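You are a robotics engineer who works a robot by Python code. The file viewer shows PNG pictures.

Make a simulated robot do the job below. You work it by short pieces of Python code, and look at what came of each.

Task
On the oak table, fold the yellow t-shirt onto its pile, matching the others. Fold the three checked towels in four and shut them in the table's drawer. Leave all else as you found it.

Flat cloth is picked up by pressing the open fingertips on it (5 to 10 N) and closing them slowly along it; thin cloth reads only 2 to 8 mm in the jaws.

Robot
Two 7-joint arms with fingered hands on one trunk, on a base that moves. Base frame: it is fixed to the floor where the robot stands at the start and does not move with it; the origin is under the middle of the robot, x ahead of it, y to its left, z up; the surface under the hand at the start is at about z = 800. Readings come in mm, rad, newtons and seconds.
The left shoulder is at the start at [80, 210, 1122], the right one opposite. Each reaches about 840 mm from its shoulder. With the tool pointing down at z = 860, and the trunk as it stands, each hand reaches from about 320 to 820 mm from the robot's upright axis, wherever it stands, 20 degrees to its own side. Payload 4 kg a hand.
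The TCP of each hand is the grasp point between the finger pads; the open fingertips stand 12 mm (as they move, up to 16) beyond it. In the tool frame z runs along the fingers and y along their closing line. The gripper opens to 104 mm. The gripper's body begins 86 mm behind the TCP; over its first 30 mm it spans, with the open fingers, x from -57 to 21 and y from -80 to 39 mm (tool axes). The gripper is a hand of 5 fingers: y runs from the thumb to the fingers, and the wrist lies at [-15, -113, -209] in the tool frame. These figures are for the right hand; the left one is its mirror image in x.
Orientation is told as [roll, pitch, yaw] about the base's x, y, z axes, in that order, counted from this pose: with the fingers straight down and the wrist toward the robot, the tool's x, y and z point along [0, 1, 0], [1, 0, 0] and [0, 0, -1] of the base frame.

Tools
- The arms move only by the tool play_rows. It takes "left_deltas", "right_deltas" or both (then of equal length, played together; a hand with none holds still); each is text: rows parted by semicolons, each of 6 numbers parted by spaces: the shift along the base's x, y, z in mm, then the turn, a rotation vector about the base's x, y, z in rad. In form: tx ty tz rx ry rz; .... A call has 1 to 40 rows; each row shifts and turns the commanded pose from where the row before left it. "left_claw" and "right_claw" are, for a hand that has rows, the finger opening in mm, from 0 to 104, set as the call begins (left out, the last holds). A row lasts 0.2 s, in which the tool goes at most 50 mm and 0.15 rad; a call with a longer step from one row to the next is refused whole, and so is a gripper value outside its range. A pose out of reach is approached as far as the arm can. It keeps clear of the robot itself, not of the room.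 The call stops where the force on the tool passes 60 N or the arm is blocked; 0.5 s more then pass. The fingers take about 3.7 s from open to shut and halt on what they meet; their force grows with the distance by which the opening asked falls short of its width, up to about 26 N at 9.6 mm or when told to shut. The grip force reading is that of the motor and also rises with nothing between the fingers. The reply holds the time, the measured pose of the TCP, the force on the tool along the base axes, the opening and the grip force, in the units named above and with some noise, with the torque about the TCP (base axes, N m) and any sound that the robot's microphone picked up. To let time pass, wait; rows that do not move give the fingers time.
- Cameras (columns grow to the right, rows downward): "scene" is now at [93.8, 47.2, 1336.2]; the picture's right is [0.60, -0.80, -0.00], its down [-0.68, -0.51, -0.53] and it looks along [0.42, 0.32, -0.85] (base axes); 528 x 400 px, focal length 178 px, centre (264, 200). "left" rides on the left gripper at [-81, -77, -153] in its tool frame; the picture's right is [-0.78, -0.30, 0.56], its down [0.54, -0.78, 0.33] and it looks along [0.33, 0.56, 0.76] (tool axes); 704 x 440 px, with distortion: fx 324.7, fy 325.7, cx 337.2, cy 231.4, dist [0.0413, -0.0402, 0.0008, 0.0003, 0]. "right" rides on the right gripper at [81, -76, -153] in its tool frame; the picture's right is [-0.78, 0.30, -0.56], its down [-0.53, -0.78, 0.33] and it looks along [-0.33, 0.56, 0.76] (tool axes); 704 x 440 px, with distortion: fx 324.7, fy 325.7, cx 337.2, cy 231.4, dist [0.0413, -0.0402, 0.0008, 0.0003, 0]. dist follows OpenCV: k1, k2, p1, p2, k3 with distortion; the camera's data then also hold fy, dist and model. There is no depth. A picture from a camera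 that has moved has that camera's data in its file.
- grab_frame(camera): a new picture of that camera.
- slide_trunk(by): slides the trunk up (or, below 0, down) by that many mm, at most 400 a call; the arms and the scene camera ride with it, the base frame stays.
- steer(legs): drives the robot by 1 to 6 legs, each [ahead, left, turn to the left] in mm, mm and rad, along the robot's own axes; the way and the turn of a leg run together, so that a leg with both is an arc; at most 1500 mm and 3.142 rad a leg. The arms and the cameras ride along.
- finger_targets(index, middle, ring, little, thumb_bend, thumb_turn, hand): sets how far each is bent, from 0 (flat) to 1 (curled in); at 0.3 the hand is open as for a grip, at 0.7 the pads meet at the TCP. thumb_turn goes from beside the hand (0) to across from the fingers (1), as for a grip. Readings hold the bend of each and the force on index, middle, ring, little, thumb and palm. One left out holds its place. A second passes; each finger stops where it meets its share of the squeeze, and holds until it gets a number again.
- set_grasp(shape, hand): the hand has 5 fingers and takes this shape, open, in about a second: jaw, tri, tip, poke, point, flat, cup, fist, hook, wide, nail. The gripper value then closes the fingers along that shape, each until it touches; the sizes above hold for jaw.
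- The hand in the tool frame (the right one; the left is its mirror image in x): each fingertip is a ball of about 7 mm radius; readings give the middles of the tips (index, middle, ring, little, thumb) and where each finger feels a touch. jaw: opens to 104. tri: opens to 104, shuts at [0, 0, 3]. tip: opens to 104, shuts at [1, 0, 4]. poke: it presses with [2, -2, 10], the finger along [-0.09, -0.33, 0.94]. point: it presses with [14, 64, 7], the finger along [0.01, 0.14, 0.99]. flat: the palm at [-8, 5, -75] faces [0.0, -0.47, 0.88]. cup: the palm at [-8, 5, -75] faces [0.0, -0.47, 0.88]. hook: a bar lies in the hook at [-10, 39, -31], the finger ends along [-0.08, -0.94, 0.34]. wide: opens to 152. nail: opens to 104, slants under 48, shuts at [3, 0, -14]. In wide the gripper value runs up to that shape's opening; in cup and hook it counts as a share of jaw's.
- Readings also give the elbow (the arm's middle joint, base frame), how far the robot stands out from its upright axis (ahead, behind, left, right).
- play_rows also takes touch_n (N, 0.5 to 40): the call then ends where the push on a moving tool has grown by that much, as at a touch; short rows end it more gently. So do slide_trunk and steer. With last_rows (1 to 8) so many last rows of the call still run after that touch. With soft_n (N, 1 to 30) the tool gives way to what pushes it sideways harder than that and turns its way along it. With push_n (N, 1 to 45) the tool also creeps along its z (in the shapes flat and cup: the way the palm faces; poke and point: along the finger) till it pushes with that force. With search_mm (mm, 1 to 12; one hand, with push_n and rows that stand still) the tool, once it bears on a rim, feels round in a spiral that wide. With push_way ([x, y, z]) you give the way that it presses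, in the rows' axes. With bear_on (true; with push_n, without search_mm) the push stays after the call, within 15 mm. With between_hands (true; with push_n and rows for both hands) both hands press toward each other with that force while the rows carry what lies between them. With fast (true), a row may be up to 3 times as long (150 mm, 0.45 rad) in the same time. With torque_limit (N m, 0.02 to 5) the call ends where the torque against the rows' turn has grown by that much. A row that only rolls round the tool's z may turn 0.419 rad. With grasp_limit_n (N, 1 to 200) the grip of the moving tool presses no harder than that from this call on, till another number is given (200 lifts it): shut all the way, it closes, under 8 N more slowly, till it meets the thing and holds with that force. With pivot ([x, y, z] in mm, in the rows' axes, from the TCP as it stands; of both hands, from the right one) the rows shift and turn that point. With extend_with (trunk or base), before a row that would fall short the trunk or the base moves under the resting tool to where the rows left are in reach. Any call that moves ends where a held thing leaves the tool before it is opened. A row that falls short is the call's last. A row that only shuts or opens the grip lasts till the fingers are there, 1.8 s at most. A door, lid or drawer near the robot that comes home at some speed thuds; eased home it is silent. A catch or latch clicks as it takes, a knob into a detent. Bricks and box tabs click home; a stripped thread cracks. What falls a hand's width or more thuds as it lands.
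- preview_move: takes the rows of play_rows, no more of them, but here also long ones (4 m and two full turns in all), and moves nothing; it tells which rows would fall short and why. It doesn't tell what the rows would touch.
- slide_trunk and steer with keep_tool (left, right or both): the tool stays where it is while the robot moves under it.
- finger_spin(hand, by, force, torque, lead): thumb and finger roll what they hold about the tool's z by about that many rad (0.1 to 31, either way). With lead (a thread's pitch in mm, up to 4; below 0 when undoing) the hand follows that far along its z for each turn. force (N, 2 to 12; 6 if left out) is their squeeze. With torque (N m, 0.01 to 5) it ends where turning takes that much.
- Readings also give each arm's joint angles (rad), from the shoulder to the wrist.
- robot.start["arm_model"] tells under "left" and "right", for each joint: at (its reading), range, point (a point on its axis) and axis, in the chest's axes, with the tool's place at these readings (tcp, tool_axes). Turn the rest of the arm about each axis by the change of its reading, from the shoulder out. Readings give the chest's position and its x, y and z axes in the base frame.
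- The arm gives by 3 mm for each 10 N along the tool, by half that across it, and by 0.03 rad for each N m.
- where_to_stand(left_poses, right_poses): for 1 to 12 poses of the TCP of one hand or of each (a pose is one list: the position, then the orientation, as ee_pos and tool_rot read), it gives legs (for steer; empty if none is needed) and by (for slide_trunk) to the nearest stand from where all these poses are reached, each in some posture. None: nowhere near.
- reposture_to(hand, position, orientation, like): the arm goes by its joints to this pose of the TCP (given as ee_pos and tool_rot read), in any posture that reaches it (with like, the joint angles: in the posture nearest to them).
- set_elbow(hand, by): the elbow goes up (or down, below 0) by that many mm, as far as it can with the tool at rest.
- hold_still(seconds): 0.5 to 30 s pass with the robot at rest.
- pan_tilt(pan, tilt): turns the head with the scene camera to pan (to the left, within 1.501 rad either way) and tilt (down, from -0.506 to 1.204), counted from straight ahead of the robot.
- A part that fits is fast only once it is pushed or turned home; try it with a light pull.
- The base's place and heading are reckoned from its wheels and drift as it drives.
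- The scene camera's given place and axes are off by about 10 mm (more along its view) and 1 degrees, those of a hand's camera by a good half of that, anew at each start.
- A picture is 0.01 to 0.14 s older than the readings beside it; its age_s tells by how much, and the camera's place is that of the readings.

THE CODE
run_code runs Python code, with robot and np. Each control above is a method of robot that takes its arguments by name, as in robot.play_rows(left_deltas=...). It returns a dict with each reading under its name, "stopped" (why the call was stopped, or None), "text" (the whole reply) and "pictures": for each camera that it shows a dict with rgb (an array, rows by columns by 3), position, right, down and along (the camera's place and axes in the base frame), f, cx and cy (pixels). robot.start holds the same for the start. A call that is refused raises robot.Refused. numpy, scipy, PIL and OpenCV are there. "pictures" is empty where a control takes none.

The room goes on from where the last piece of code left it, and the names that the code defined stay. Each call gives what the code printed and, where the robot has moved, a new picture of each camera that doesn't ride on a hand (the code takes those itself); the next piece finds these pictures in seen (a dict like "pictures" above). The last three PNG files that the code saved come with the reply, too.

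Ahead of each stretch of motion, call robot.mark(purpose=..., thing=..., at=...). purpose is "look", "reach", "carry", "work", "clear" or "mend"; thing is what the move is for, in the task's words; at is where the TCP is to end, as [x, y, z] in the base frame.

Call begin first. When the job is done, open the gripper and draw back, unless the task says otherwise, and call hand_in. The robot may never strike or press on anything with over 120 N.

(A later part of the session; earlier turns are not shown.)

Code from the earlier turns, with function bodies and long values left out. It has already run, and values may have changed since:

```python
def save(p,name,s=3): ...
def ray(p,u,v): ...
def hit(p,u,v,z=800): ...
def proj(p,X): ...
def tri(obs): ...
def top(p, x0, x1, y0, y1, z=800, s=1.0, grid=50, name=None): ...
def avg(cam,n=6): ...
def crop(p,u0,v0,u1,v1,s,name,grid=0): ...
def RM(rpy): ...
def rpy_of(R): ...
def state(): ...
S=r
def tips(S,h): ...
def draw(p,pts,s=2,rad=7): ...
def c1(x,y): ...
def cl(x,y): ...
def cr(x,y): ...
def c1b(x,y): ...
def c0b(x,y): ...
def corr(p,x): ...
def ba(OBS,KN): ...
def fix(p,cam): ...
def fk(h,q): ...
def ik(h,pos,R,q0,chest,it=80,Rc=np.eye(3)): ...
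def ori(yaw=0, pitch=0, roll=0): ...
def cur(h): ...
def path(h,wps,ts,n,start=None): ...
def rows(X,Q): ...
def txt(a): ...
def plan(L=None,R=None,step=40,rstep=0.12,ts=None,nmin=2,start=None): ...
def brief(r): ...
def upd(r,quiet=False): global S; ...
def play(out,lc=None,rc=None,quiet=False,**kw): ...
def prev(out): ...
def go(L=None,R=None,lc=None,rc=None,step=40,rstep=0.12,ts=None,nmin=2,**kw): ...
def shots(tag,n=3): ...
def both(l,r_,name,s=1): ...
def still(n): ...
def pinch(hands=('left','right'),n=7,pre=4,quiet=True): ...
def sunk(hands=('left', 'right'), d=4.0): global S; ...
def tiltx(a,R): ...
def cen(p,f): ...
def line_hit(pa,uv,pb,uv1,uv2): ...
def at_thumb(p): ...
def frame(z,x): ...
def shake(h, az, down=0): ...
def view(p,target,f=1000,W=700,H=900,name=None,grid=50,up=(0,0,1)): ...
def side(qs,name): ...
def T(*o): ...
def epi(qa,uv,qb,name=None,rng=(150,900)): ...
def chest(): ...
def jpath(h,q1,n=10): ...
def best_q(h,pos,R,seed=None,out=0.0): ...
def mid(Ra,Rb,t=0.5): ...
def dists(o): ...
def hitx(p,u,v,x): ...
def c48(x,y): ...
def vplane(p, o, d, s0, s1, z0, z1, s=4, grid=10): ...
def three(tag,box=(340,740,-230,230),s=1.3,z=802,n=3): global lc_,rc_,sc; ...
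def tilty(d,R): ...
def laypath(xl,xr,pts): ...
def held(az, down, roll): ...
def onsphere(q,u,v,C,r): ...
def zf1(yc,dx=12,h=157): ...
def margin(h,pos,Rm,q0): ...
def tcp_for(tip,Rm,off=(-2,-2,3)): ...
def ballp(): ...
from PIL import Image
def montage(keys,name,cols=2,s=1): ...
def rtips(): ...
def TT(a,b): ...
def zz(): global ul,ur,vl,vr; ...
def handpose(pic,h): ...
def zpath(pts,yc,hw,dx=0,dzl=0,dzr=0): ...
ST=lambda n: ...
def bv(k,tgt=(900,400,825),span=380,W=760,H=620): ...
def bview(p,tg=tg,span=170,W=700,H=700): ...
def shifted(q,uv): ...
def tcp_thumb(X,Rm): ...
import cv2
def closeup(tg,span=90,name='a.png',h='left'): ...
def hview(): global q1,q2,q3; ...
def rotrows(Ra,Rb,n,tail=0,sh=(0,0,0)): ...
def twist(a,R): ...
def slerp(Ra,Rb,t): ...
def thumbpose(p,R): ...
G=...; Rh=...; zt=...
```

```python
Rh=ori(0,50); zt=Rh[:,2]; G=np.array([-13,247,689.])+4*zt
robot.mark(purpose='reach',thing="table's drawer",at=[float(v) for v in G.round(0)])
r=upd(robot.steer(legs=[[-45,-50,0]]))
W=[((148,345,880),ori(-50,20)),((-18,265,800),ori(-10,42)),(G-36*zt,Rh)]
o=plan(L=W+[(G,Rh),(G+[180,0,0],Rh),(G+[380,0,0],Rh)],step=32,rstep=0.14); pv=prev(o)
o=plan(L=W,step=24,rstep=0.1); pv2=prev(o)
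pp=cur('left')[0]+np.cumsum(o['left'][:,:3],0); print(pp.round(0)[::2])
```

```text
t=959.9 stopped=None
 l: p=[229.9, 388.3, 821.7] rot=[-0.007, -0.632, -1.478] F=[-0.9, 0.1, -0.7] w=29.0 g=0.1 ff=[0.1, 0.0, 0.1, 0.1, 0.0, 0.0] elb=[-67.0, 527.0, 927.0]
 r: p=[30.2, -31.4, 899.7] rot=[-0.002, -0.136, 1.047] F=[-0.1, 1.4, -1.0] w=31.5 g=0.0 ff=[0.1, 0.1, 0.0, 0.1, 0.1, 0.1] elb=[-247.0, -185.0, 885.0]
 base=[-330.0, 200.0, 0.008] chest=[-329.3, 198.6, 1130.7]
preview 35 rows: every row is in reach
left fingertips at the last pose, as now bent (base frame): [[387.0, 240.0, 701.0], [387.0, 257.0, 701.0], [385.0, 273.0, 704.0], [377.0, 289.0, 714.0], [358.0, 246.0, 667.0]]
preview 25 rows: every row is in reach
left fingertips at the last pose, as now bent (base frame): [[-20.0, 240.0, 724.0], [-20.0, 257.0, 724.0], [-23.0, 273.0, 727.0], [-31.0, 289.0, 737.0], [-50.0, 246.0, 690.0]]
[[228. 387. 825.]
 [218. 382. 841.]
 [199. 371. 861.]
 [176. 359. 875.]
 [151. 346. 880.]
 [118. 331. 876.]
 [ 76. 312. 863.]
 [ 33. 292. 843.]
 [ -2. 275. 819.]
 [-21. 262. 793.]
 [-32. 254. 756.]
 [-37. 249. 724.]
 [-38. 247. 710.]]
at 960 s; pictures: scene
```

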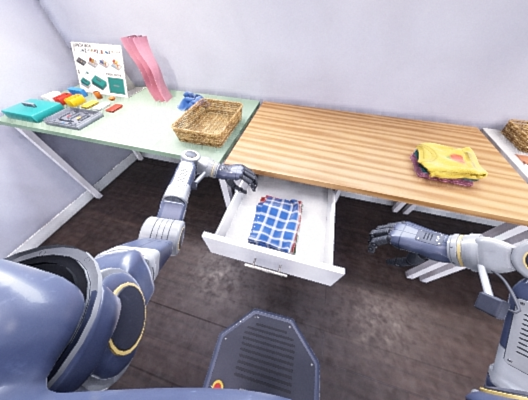

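```python
r=play(o,lc=34)
sc,lc_,rc_=shots('c51',3)
both(lc_,rc_,'both.png')
q1=bview(lc_,(-13,262,689),230,900,600); q2=bview(rc_,(-13,262,689),230,900,600)
for q in (q1,q2):
    for P3 in [(-13,186,689),(-13,343,689),(-13,216,689),(-13,313,689)]:
        u,v=proj(q,P3); cv2.circle(q['shown'],(int(u),int(v)),5,(0,255,0),1)
side([q1,q2],'sv.png')
```

```text
t=965.7 stopped=None
 l: p=[-37.9, 246.2, 710.5] rot=[0.009, -0.871, -0.009] F=[-2.9, 0.3, 1.9] w=32.1 g=0.1 ff=[0.0, 0.1, 0.0, 0.0, 0.0, 0.0] elb=[-439.0, 467.0, 901.0]
 r: p=[29.7, -32.1, 899.8] rot=[-0.002, -0.138, 1.047] F=[0.5, 0.5, 0.3] w=31.5 g=0.1 ff=[0.0, 0.1, 0.0, 0.0, 0.1, 0.1] elb=[-246.0, -186.0, 885.0]
 base=[-329.9, 200.0, 0.008] chest=[-331.2, 197.7, 1129.8]
at 966 s; pictures: scene, both.png, sv.png
```

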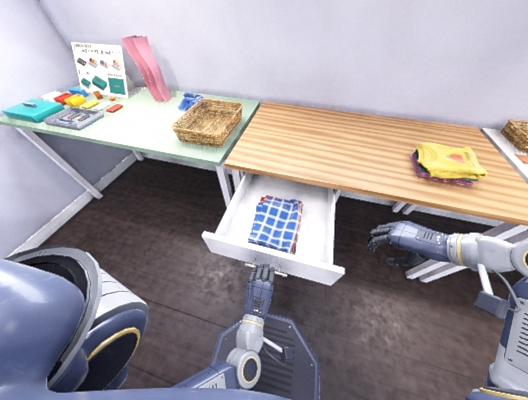

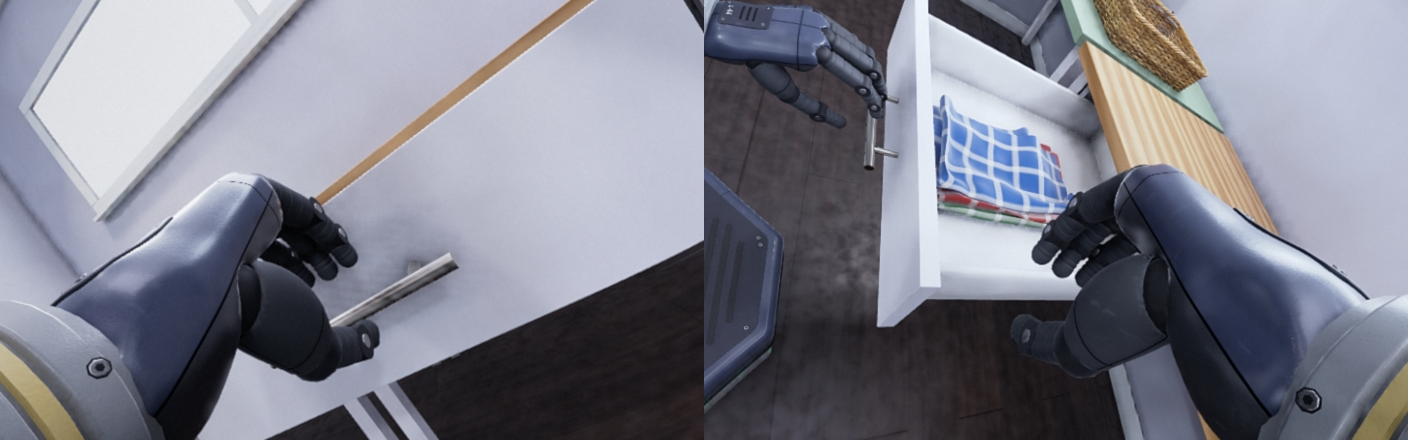

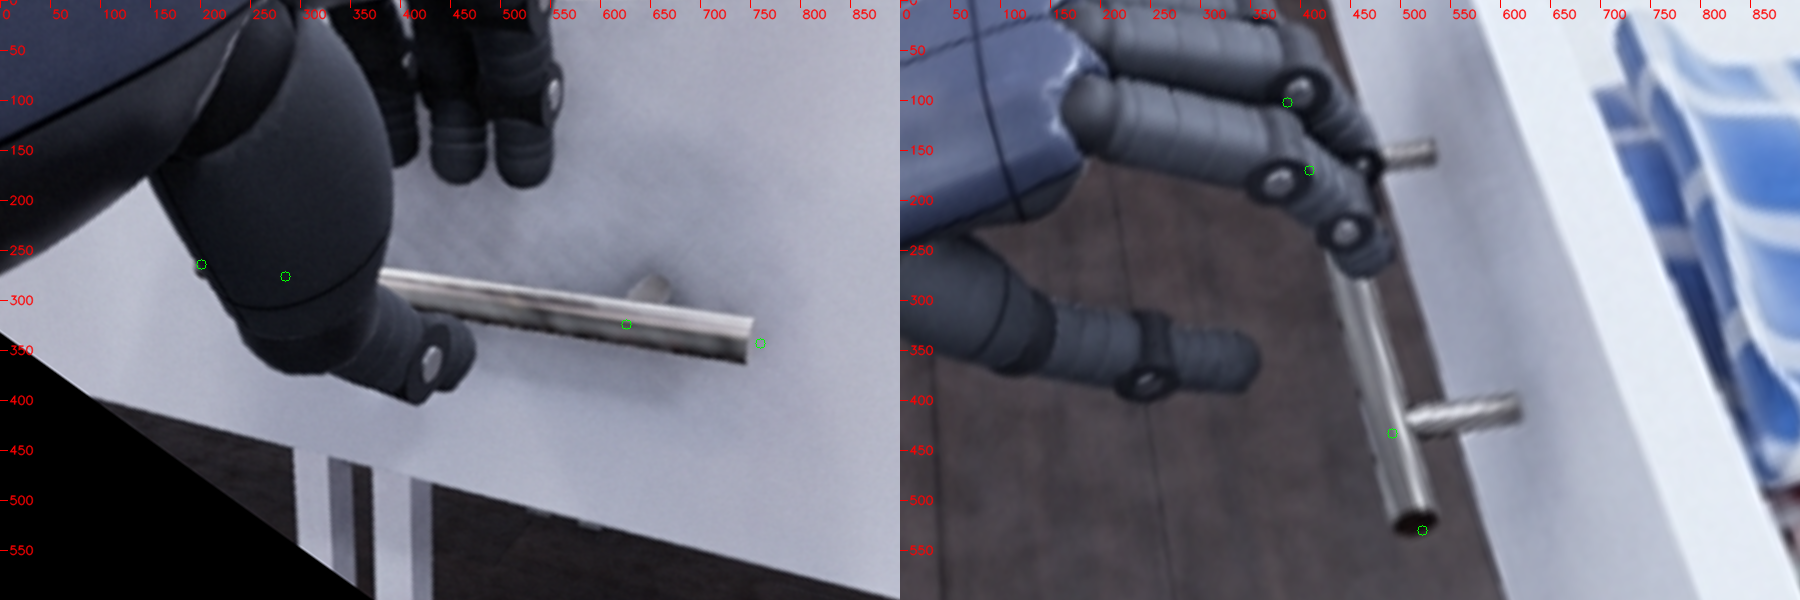

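```python
G=np.array([-13,250,689.])+4*zt
o=plan(L=[(G,Rh)],step=8); pv=prev(o)
if 'every row is in reach' in pv['text']:
    r=play(o,quiet=True)
    r=upd(robot.play_rows(left_deltas=ST(5),left_claw=0))
    sc,lc_,rc_=shots('c52',2); both(lc_,rc_,'both.png')
```

```text
preview 5 rows: every row is in reach
left fingertips at the last pose, as now bent (base frame): [[9.0, 244.0, 701.0], [9.0, 261.0, 701.0], [6.0, 277.0, 705.0], [-2.0, 293.0, 714.0], [-24.0, 250.0, 664.0]]
t=969.5 stopped=None
 l: p=[-8.6, 250.2, 683.8] rot=[0.021, -0.871, -0.016] F=[2.2, 0.6, 0.8] w=0.1 g=26.3 ff=[10.0, 3.3, 4.3, 9.3, 24.5, 0.0] elb=[-418.0, 458.0, 883.0]
 r: p=[30.4, -32.1, 899.5] rot=[-0.002, -0.136, 1.047] F=[0.4, 0.8, 0.7] w=31.5 g=0.1 ff=[0.1, 0.0, 0.1, 0.1, 0.1, 0.0] elb=[-246.0, -186.0, 885.0]
 base=[-329.9, 200.0, 0.008] chest=[-330.4, 197.6, 1129.8]
at 970 s; pictures: scene, both.png
```

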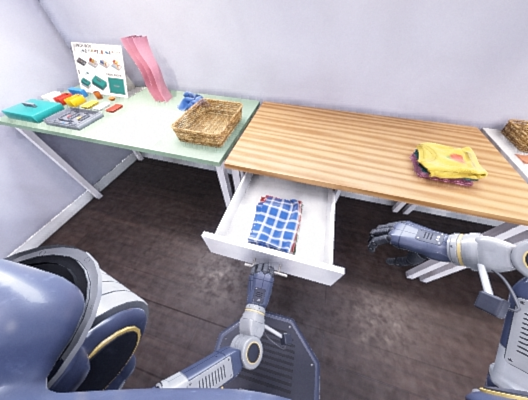

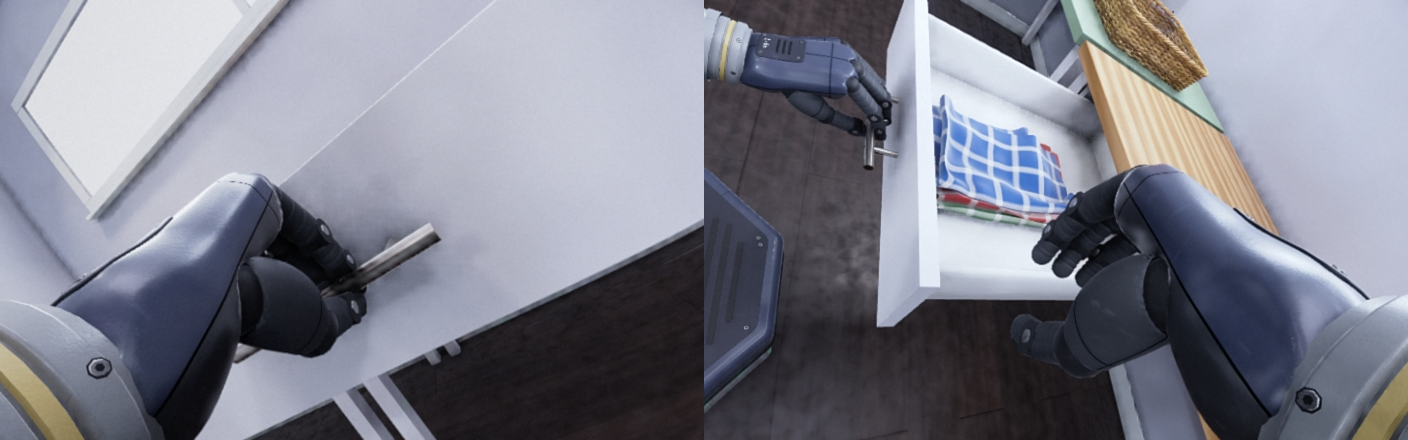

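```python
robot.mark(purpose='work',thing="table's drawer",at=[367,242,685])
v=np.r_[4,8,12,16,[18]*15,14,10,7]; print(v.sum())
rw=np.array([[s,-0.021*s,0,0,0,0] for s in v],float)
pv=robot.preview_move(left_deltas=txt(np.vstack([rw,[[20,0,0,0,0,0]]*2]))); print(pv['text'].split('\n')[0])
if 'every row is in reach' in pv['text']:
    r=upd(robot.play_rows(left_deltas=txt(rw),soft_n=6))
    print([l for l in r['text'].split('\n') if 'sound' in l or 'heard' in l])
    sc,lc_,rc_=shots('c53',2); both(lc_,rc_,'both.png')
```

```text
341
every row is in reach
t=974.3 stopped=None
 l: p=[327.1, 238.9, 679.4] rot=[-0.002, -0.887, -0.016] F=[-9.6, -3.5, -3.2] w=0.0 g=26.3 ff=[0.1, 0.0, 0.1, 2.0, 7.1, 0.0] elb=[-141.0, 401.0, 851.0]
 r: p=[30.3, -32.6, 899.4] rot=[-0.002, -0.138, 1.047] F=[0.4, 0.5, 0.6] w=31.5 g=0.1 ff=[0.0, 0.0, 0.0, 0.0, 0.0, 0.0] elb=[-246.0, -186.0, 885.0]
 base=[-329.9, 200.0, 0.008] chest=[-329.2, 196.9, 1129.8]
[]
at 974 s; pictures: scene, both.png
```

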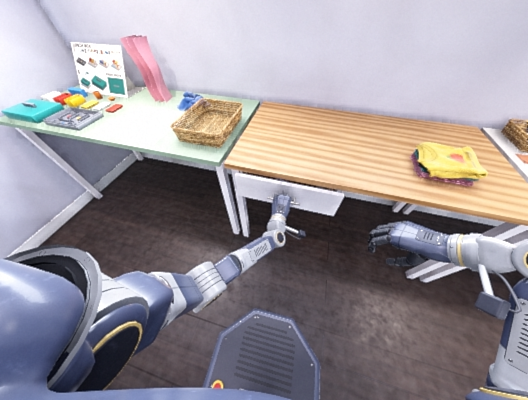

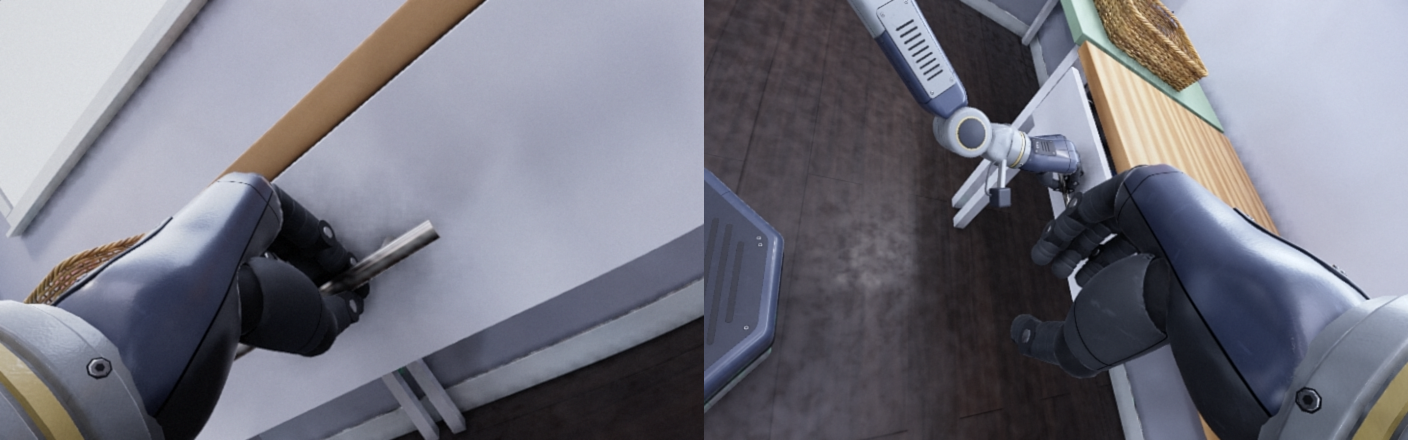

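```python
rw=np.array([[3,-0.07,0,0,0,0]]*19,float)
pv=robot.preview_move(left_deltas=txt(rw)); print(pv['text'].split('\n')[0])
r=upd(robot.play_rows(left_deltas=txt(rw),touch_n=12))
print(r['text'][:300]); print([l for l in r['text'].split('\n') if 'sound' in l or 'heard' in l])
sc,lc_,rc_=shots('c54',3); both(lc_,rc_,'both.png')
q1=bview(sc,(385,255,720),620,1100,600); Image.fromarray(q1['shown']).save('a.png')
```

```text
every row is in reach
t=978.6 stopped=None
 l: p=[380.1, 240.4, 676.9] rot=[-0.002, -0.894, -0.01] F=[-18.6, 0.1, -4.8] w=0.0 g=26.7 ff=[0.0, 6.9, 0.0, 0.1, 15.1, 0.0] elb=[-77.0, 371.0, 890.0]
 r: p=[29.8, -32.2, 899.6] rot=[-0.002, -0.138, 1.047] F=[-0.4, 1.7, -0.8] w=31.5 g=0.1 ff=[0.0, 0.0, 0.0, 0.0, 0.0, 0.1] elb=[-246.0, -185.0, 885.0]
 base=[-330.1, 200.0, 0.008] chest=[-330.1, 197.4, 1129.7]
  heard click
clock: 978.6
left_ee_pos: [380.1, 240.4, 676.9]
left_tool_rot: [-0.002, -0.894, -0.01]
left_ft_force: [-18.6, 0.1, -4.8]
left_torque: [0.23, -0.61, 0.11]
left_grip_width: 0.0
left_grasp_force: 26.7
left_shape: jaw
left_bend: [0.72, 0.73, 0.72, 0.71, 0.7, 1.0]
left_finger forces: [0.0, 6.9, 0.0, 0.1,
['heard: click']
at 979 s; pictures: scene, both.png, a.png
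```

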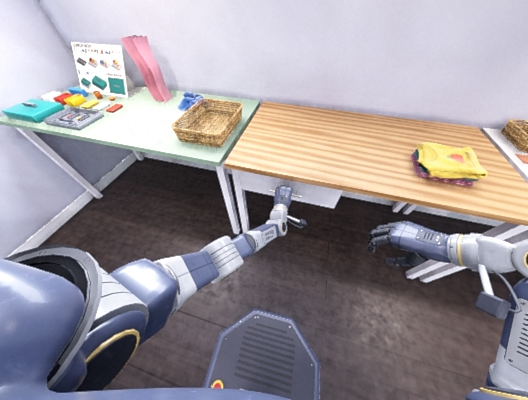

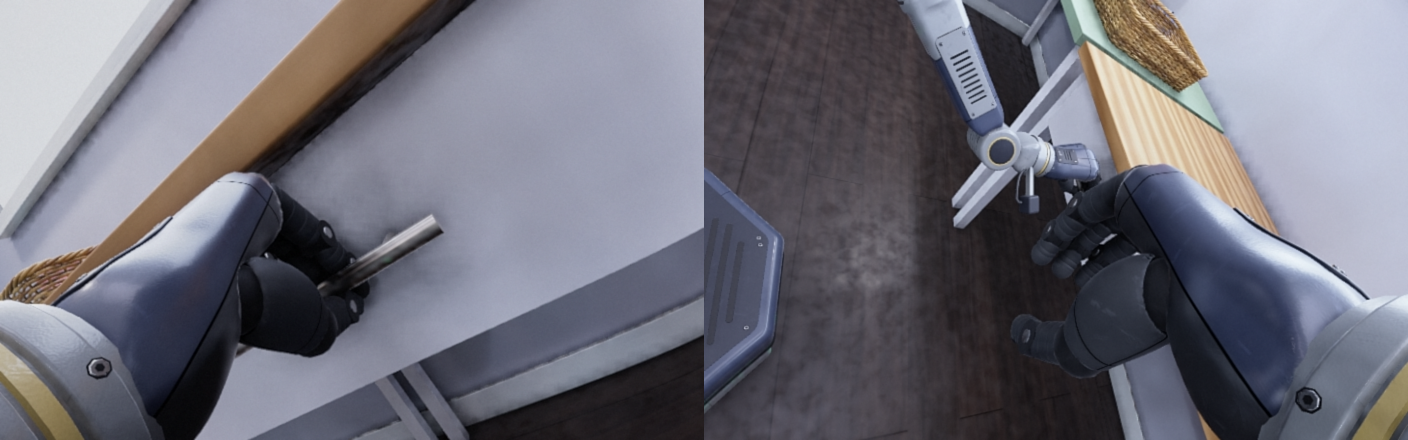

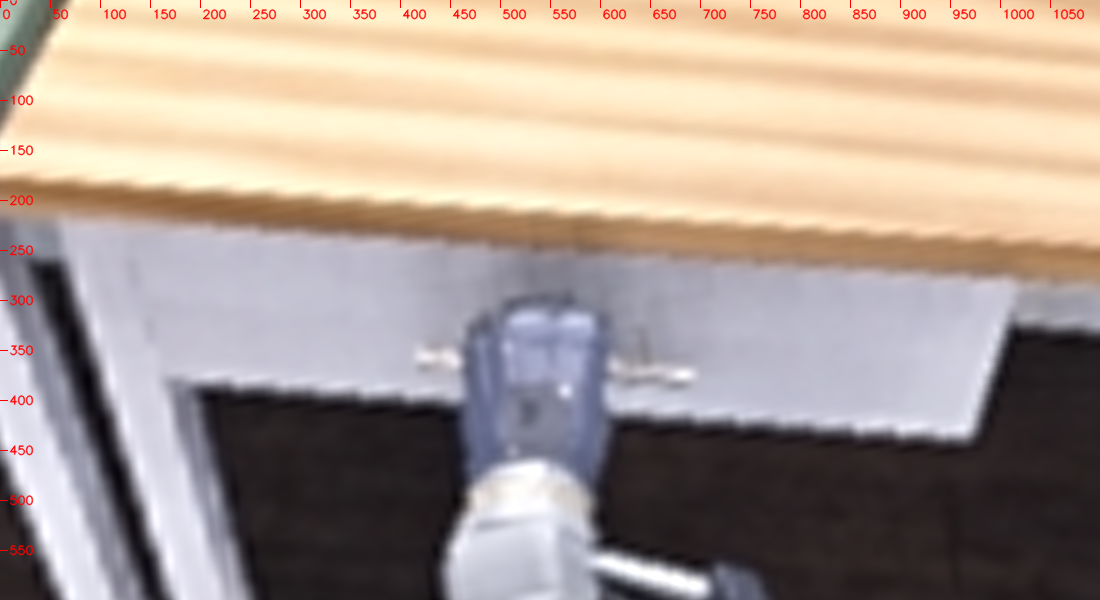

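```python
robot.mark(purpose='clear',thing="table's drawer",at=[170,330,800])
p,Rc=cur('left'); zt=Rc[:,2]
rw=np.array([[-1.2,0,0.3,0,0,0]]*2+[np.r_[-zt*2+[0,0,0.6],0,0,0]]*4,float)
r=upd(robot.play_rows(left_deltas=txt(rw),left_claw=34))
if S['left_grip_width']>28:
    p,Rc=cur('left')
    o=plan(L=[(p-zt*32+[0,0,2],None),((290,255,740),ori(-4,48)),((170,330,810),ori(-14,40))],step=14,rstep=0.06); pv=prev(o)
    if 'every row is in reach' in pv['text']:
        r=play(o)
        sc,lc_,rc_=shots('c55',5); both(lc_,rc_,'both.png')
        q1=bview(sc,(385,255,720),620,1100,600); Image.fromarray(q1['shown']).save('a.png')
        save(sc,'b.png',3)
```

```text
t=980.3 stopped=None
 l: p=[365.9, 240.5, 682.6] rot=[-0.005, -0.89, -0.005] F=[-32.5, 1.8, -9.4] w=36.4 g=0.1 ff=[9.5, 17.9, 3.3, 0.1, 0.0, 0.0] elb=[-97.0, 384.0, 874.0]
 r: p=[28.9, -32.0, 900.0] rot=[-0.003, -0.138, 1.047] F=[0.5, 1.9, -1.4] w=31.5 g=0.2 ff=[0.1, 0.0, 0.1, 0.0, 0.0, 0.0] elb=[-246.0, -186.0, 885.0]
 base=[-330.1, 200.0, 0.008] chest=[-332.3, 197.7, 1129.7]
preview 21 rows: every row is in reach
left fingertips at the last pose, as now bent (base frame): [[202.0, 319.0, 835.0], [206.0, 336.0, 834.0], [213.0, 352.0, 840.0], [205.0, 369.0, 848.0], [167.0, 334.0, 803.0]]
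t=987.1 stopped=None
 l: p=[183.3, 330.2, 821.5] rot=[-0.005, -0.703, -0.239] F=[-2.2, 0.6, 0.5] w=34.4 g=0.0 ff=[0.0, 0.0, 0.0, 0.0, 0.0, 0.0] elb=[-287.0, 548.0, 866.0]
 r: p=[30.0, -31.6, 899.7] rot=[-0.002, -0.136, 1.047] F=[0.0, 1.8, 1.1] w=31.5 g=0.1 ff=[0.1, 0.0, 0.1, 0.0, 0.0, 0.0] elb=[-246.0, -185.0, 886.0]
 base=[-329.9, 200.0, 0.008] chest=[-330.4, 198.3, 1130.5]
at 987 s; pictures: scene, both.png, a.png, b.png
```

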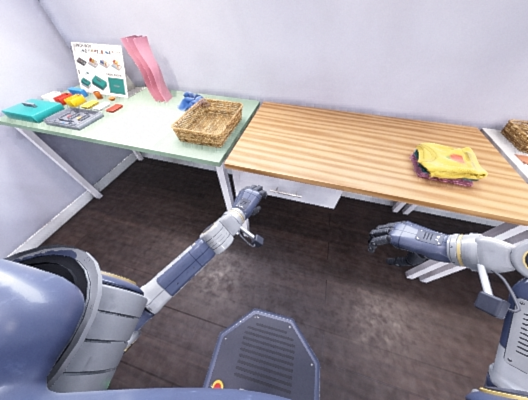

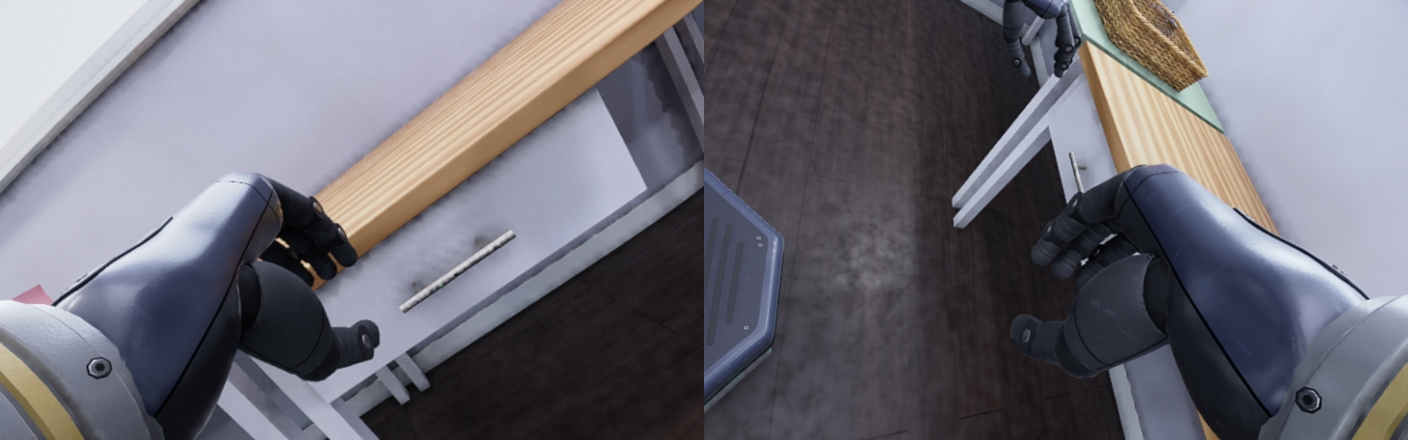

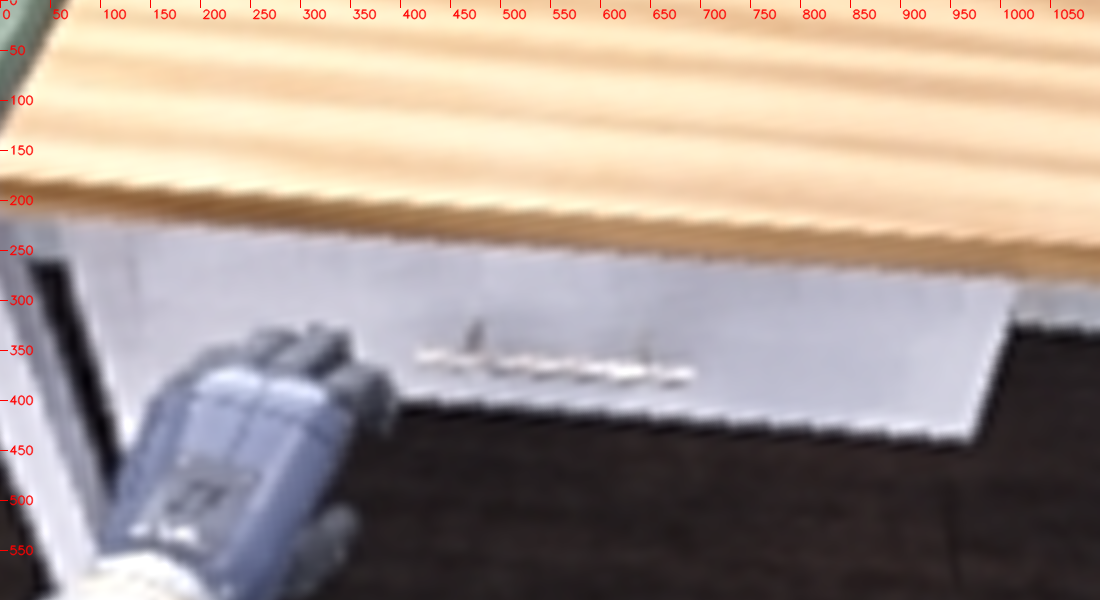

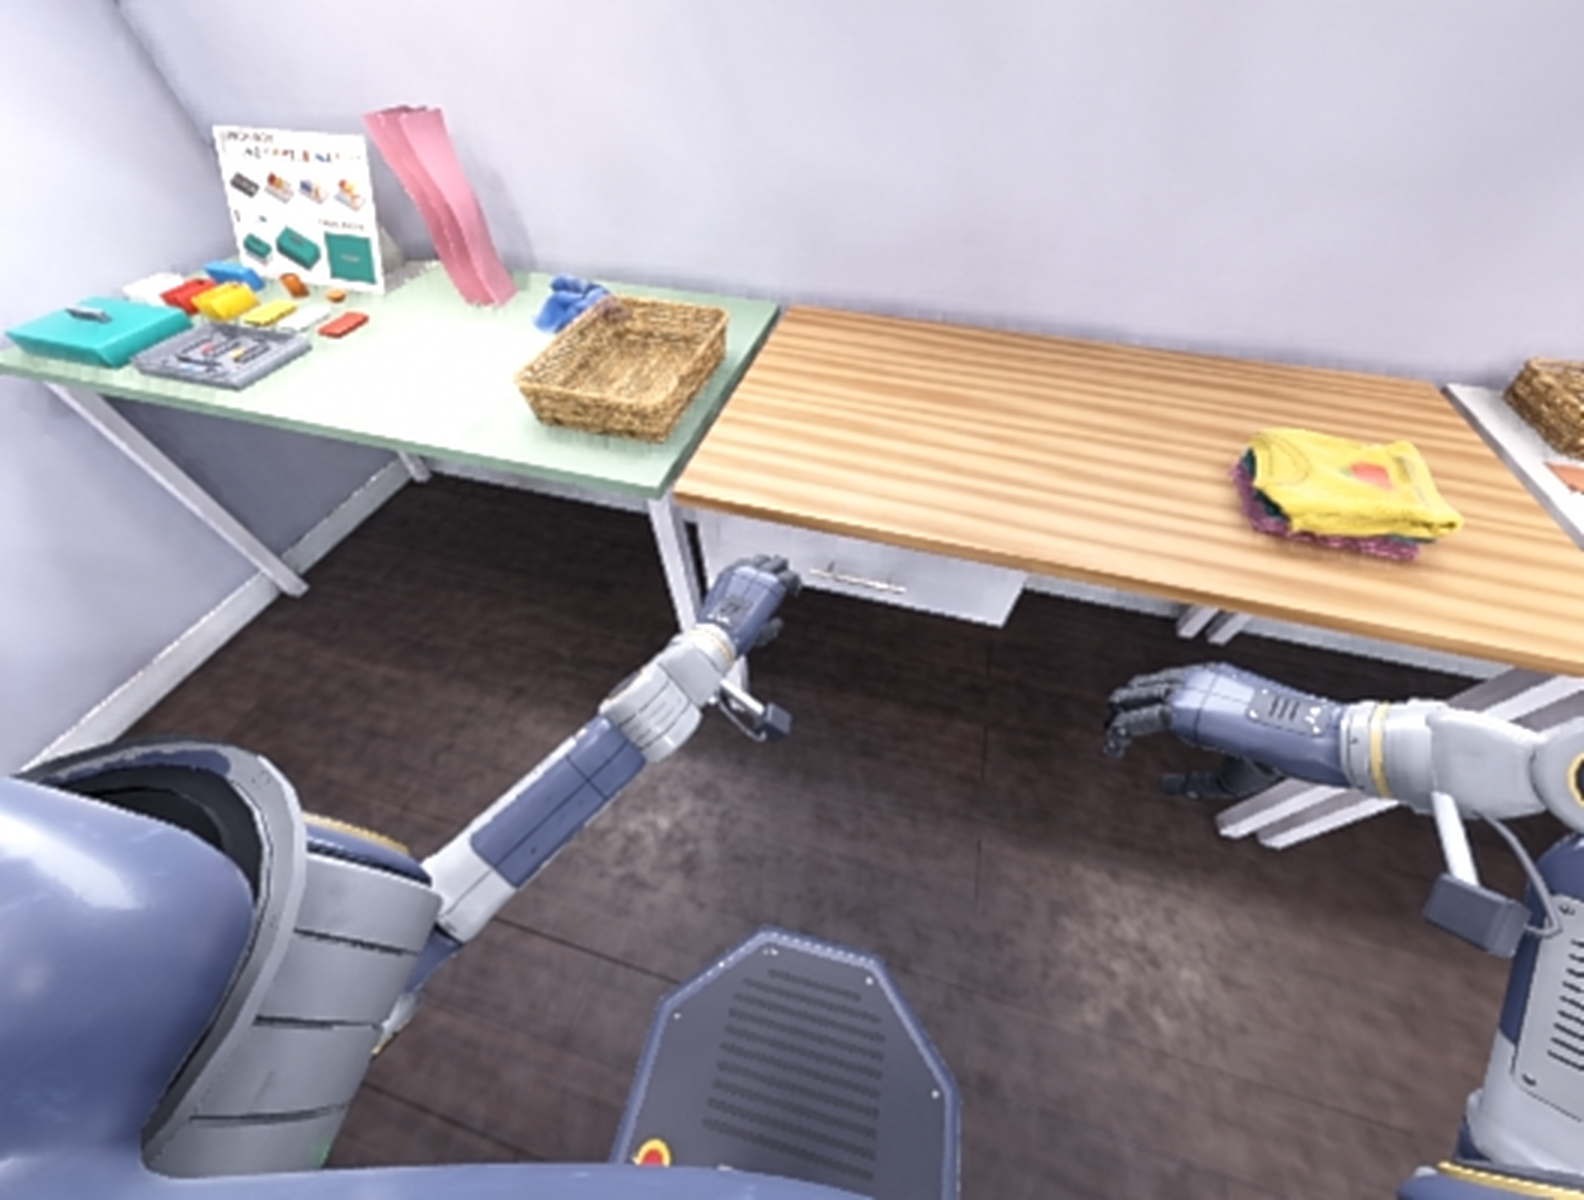

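```python
r=upd(robot.play_rows(left_deltas=ST(10),right_deltas=ST(10),left_claw=96,right_claw=96))
sc,lc_,rc_=shots('c56',6)
print('bar',hit(lc_,402,309,689).round(0),hit(lc_,513,233,689).round(0))
s0=robot.start['pictures']['scene']
a=top(s0,330,1080,-900,1500,802,0.6,0); b=top(sc,330,1080,-900,1500,802,0.6,0)
Image.fromarray(np.vstack([a,b])).save('top.png')
q=bview(sc,(600,-420,840),420,900,700); Image.fromarray(q['rgb']).save('a.png')
```

```text
t=989.8 stopped=None
 l: p=[183.4, 330.1, 821.3] rot=[-0.005, -0.703, -0.239] F=[-2.2, 0.4, 0.5] w=95.2 g=0.0 ff=[0.1, 0.0, 0.0, 0.0, 0.0, 0.1] elb=[-287.0, 548.0, 866.0]
 r: p=[30.0, -31.7, 899.8] rot=[-0.002, -0.136, 1.047] F=[-0.1, 1.8, 1.1] w=96.7 g=0.1 ff=[0.0, 0.0, 0.1, 0.0, 0.0, 0.1] elb=[-246.0, -185.0, 886.0]
 base=[-329.9, 200.0, 0.008] chest=[-330.4, 198.1, 1130.5]
bar [364. 330. 689.] [359. 176. 689.]
at 990 s; pictures: scene, top.png, a.png
```

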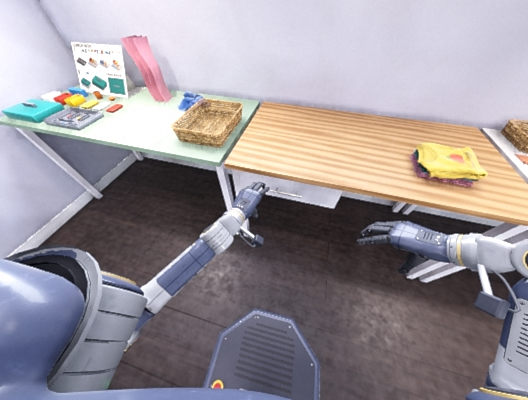

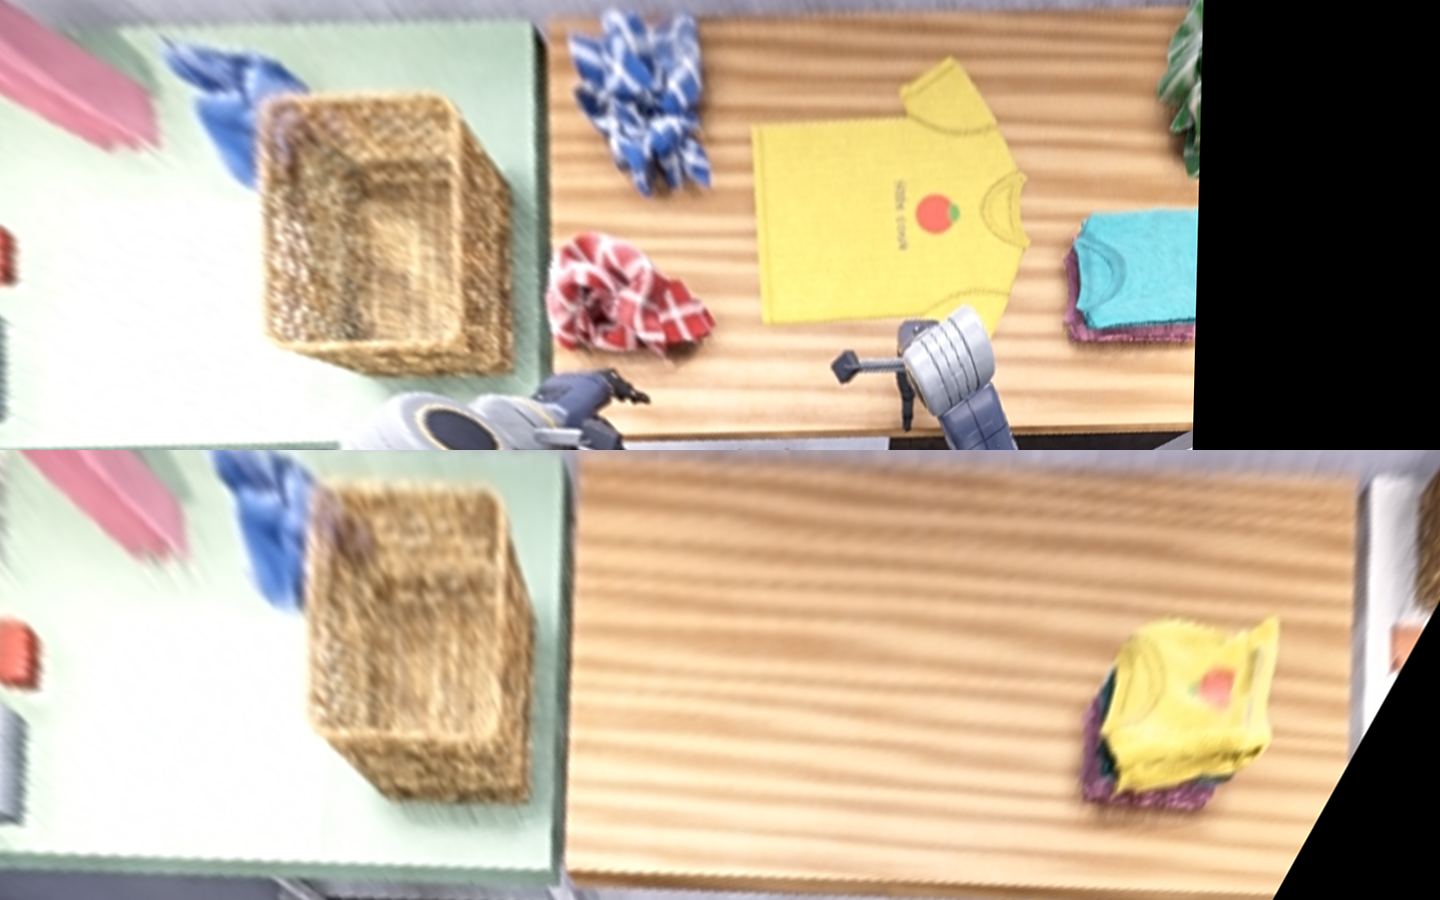

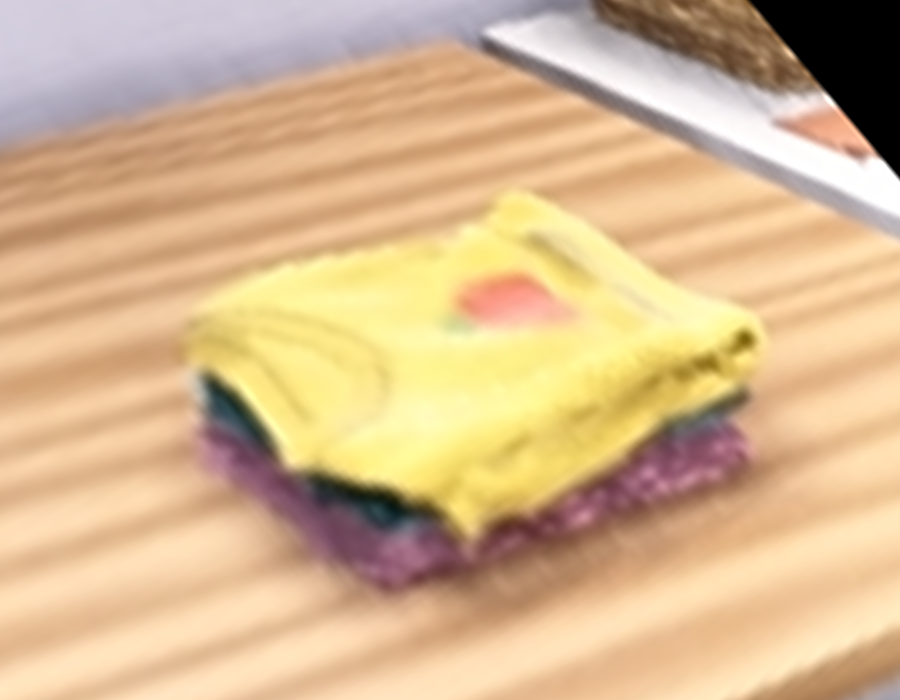

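Request:
hand_in()

```text
Handed in.
```

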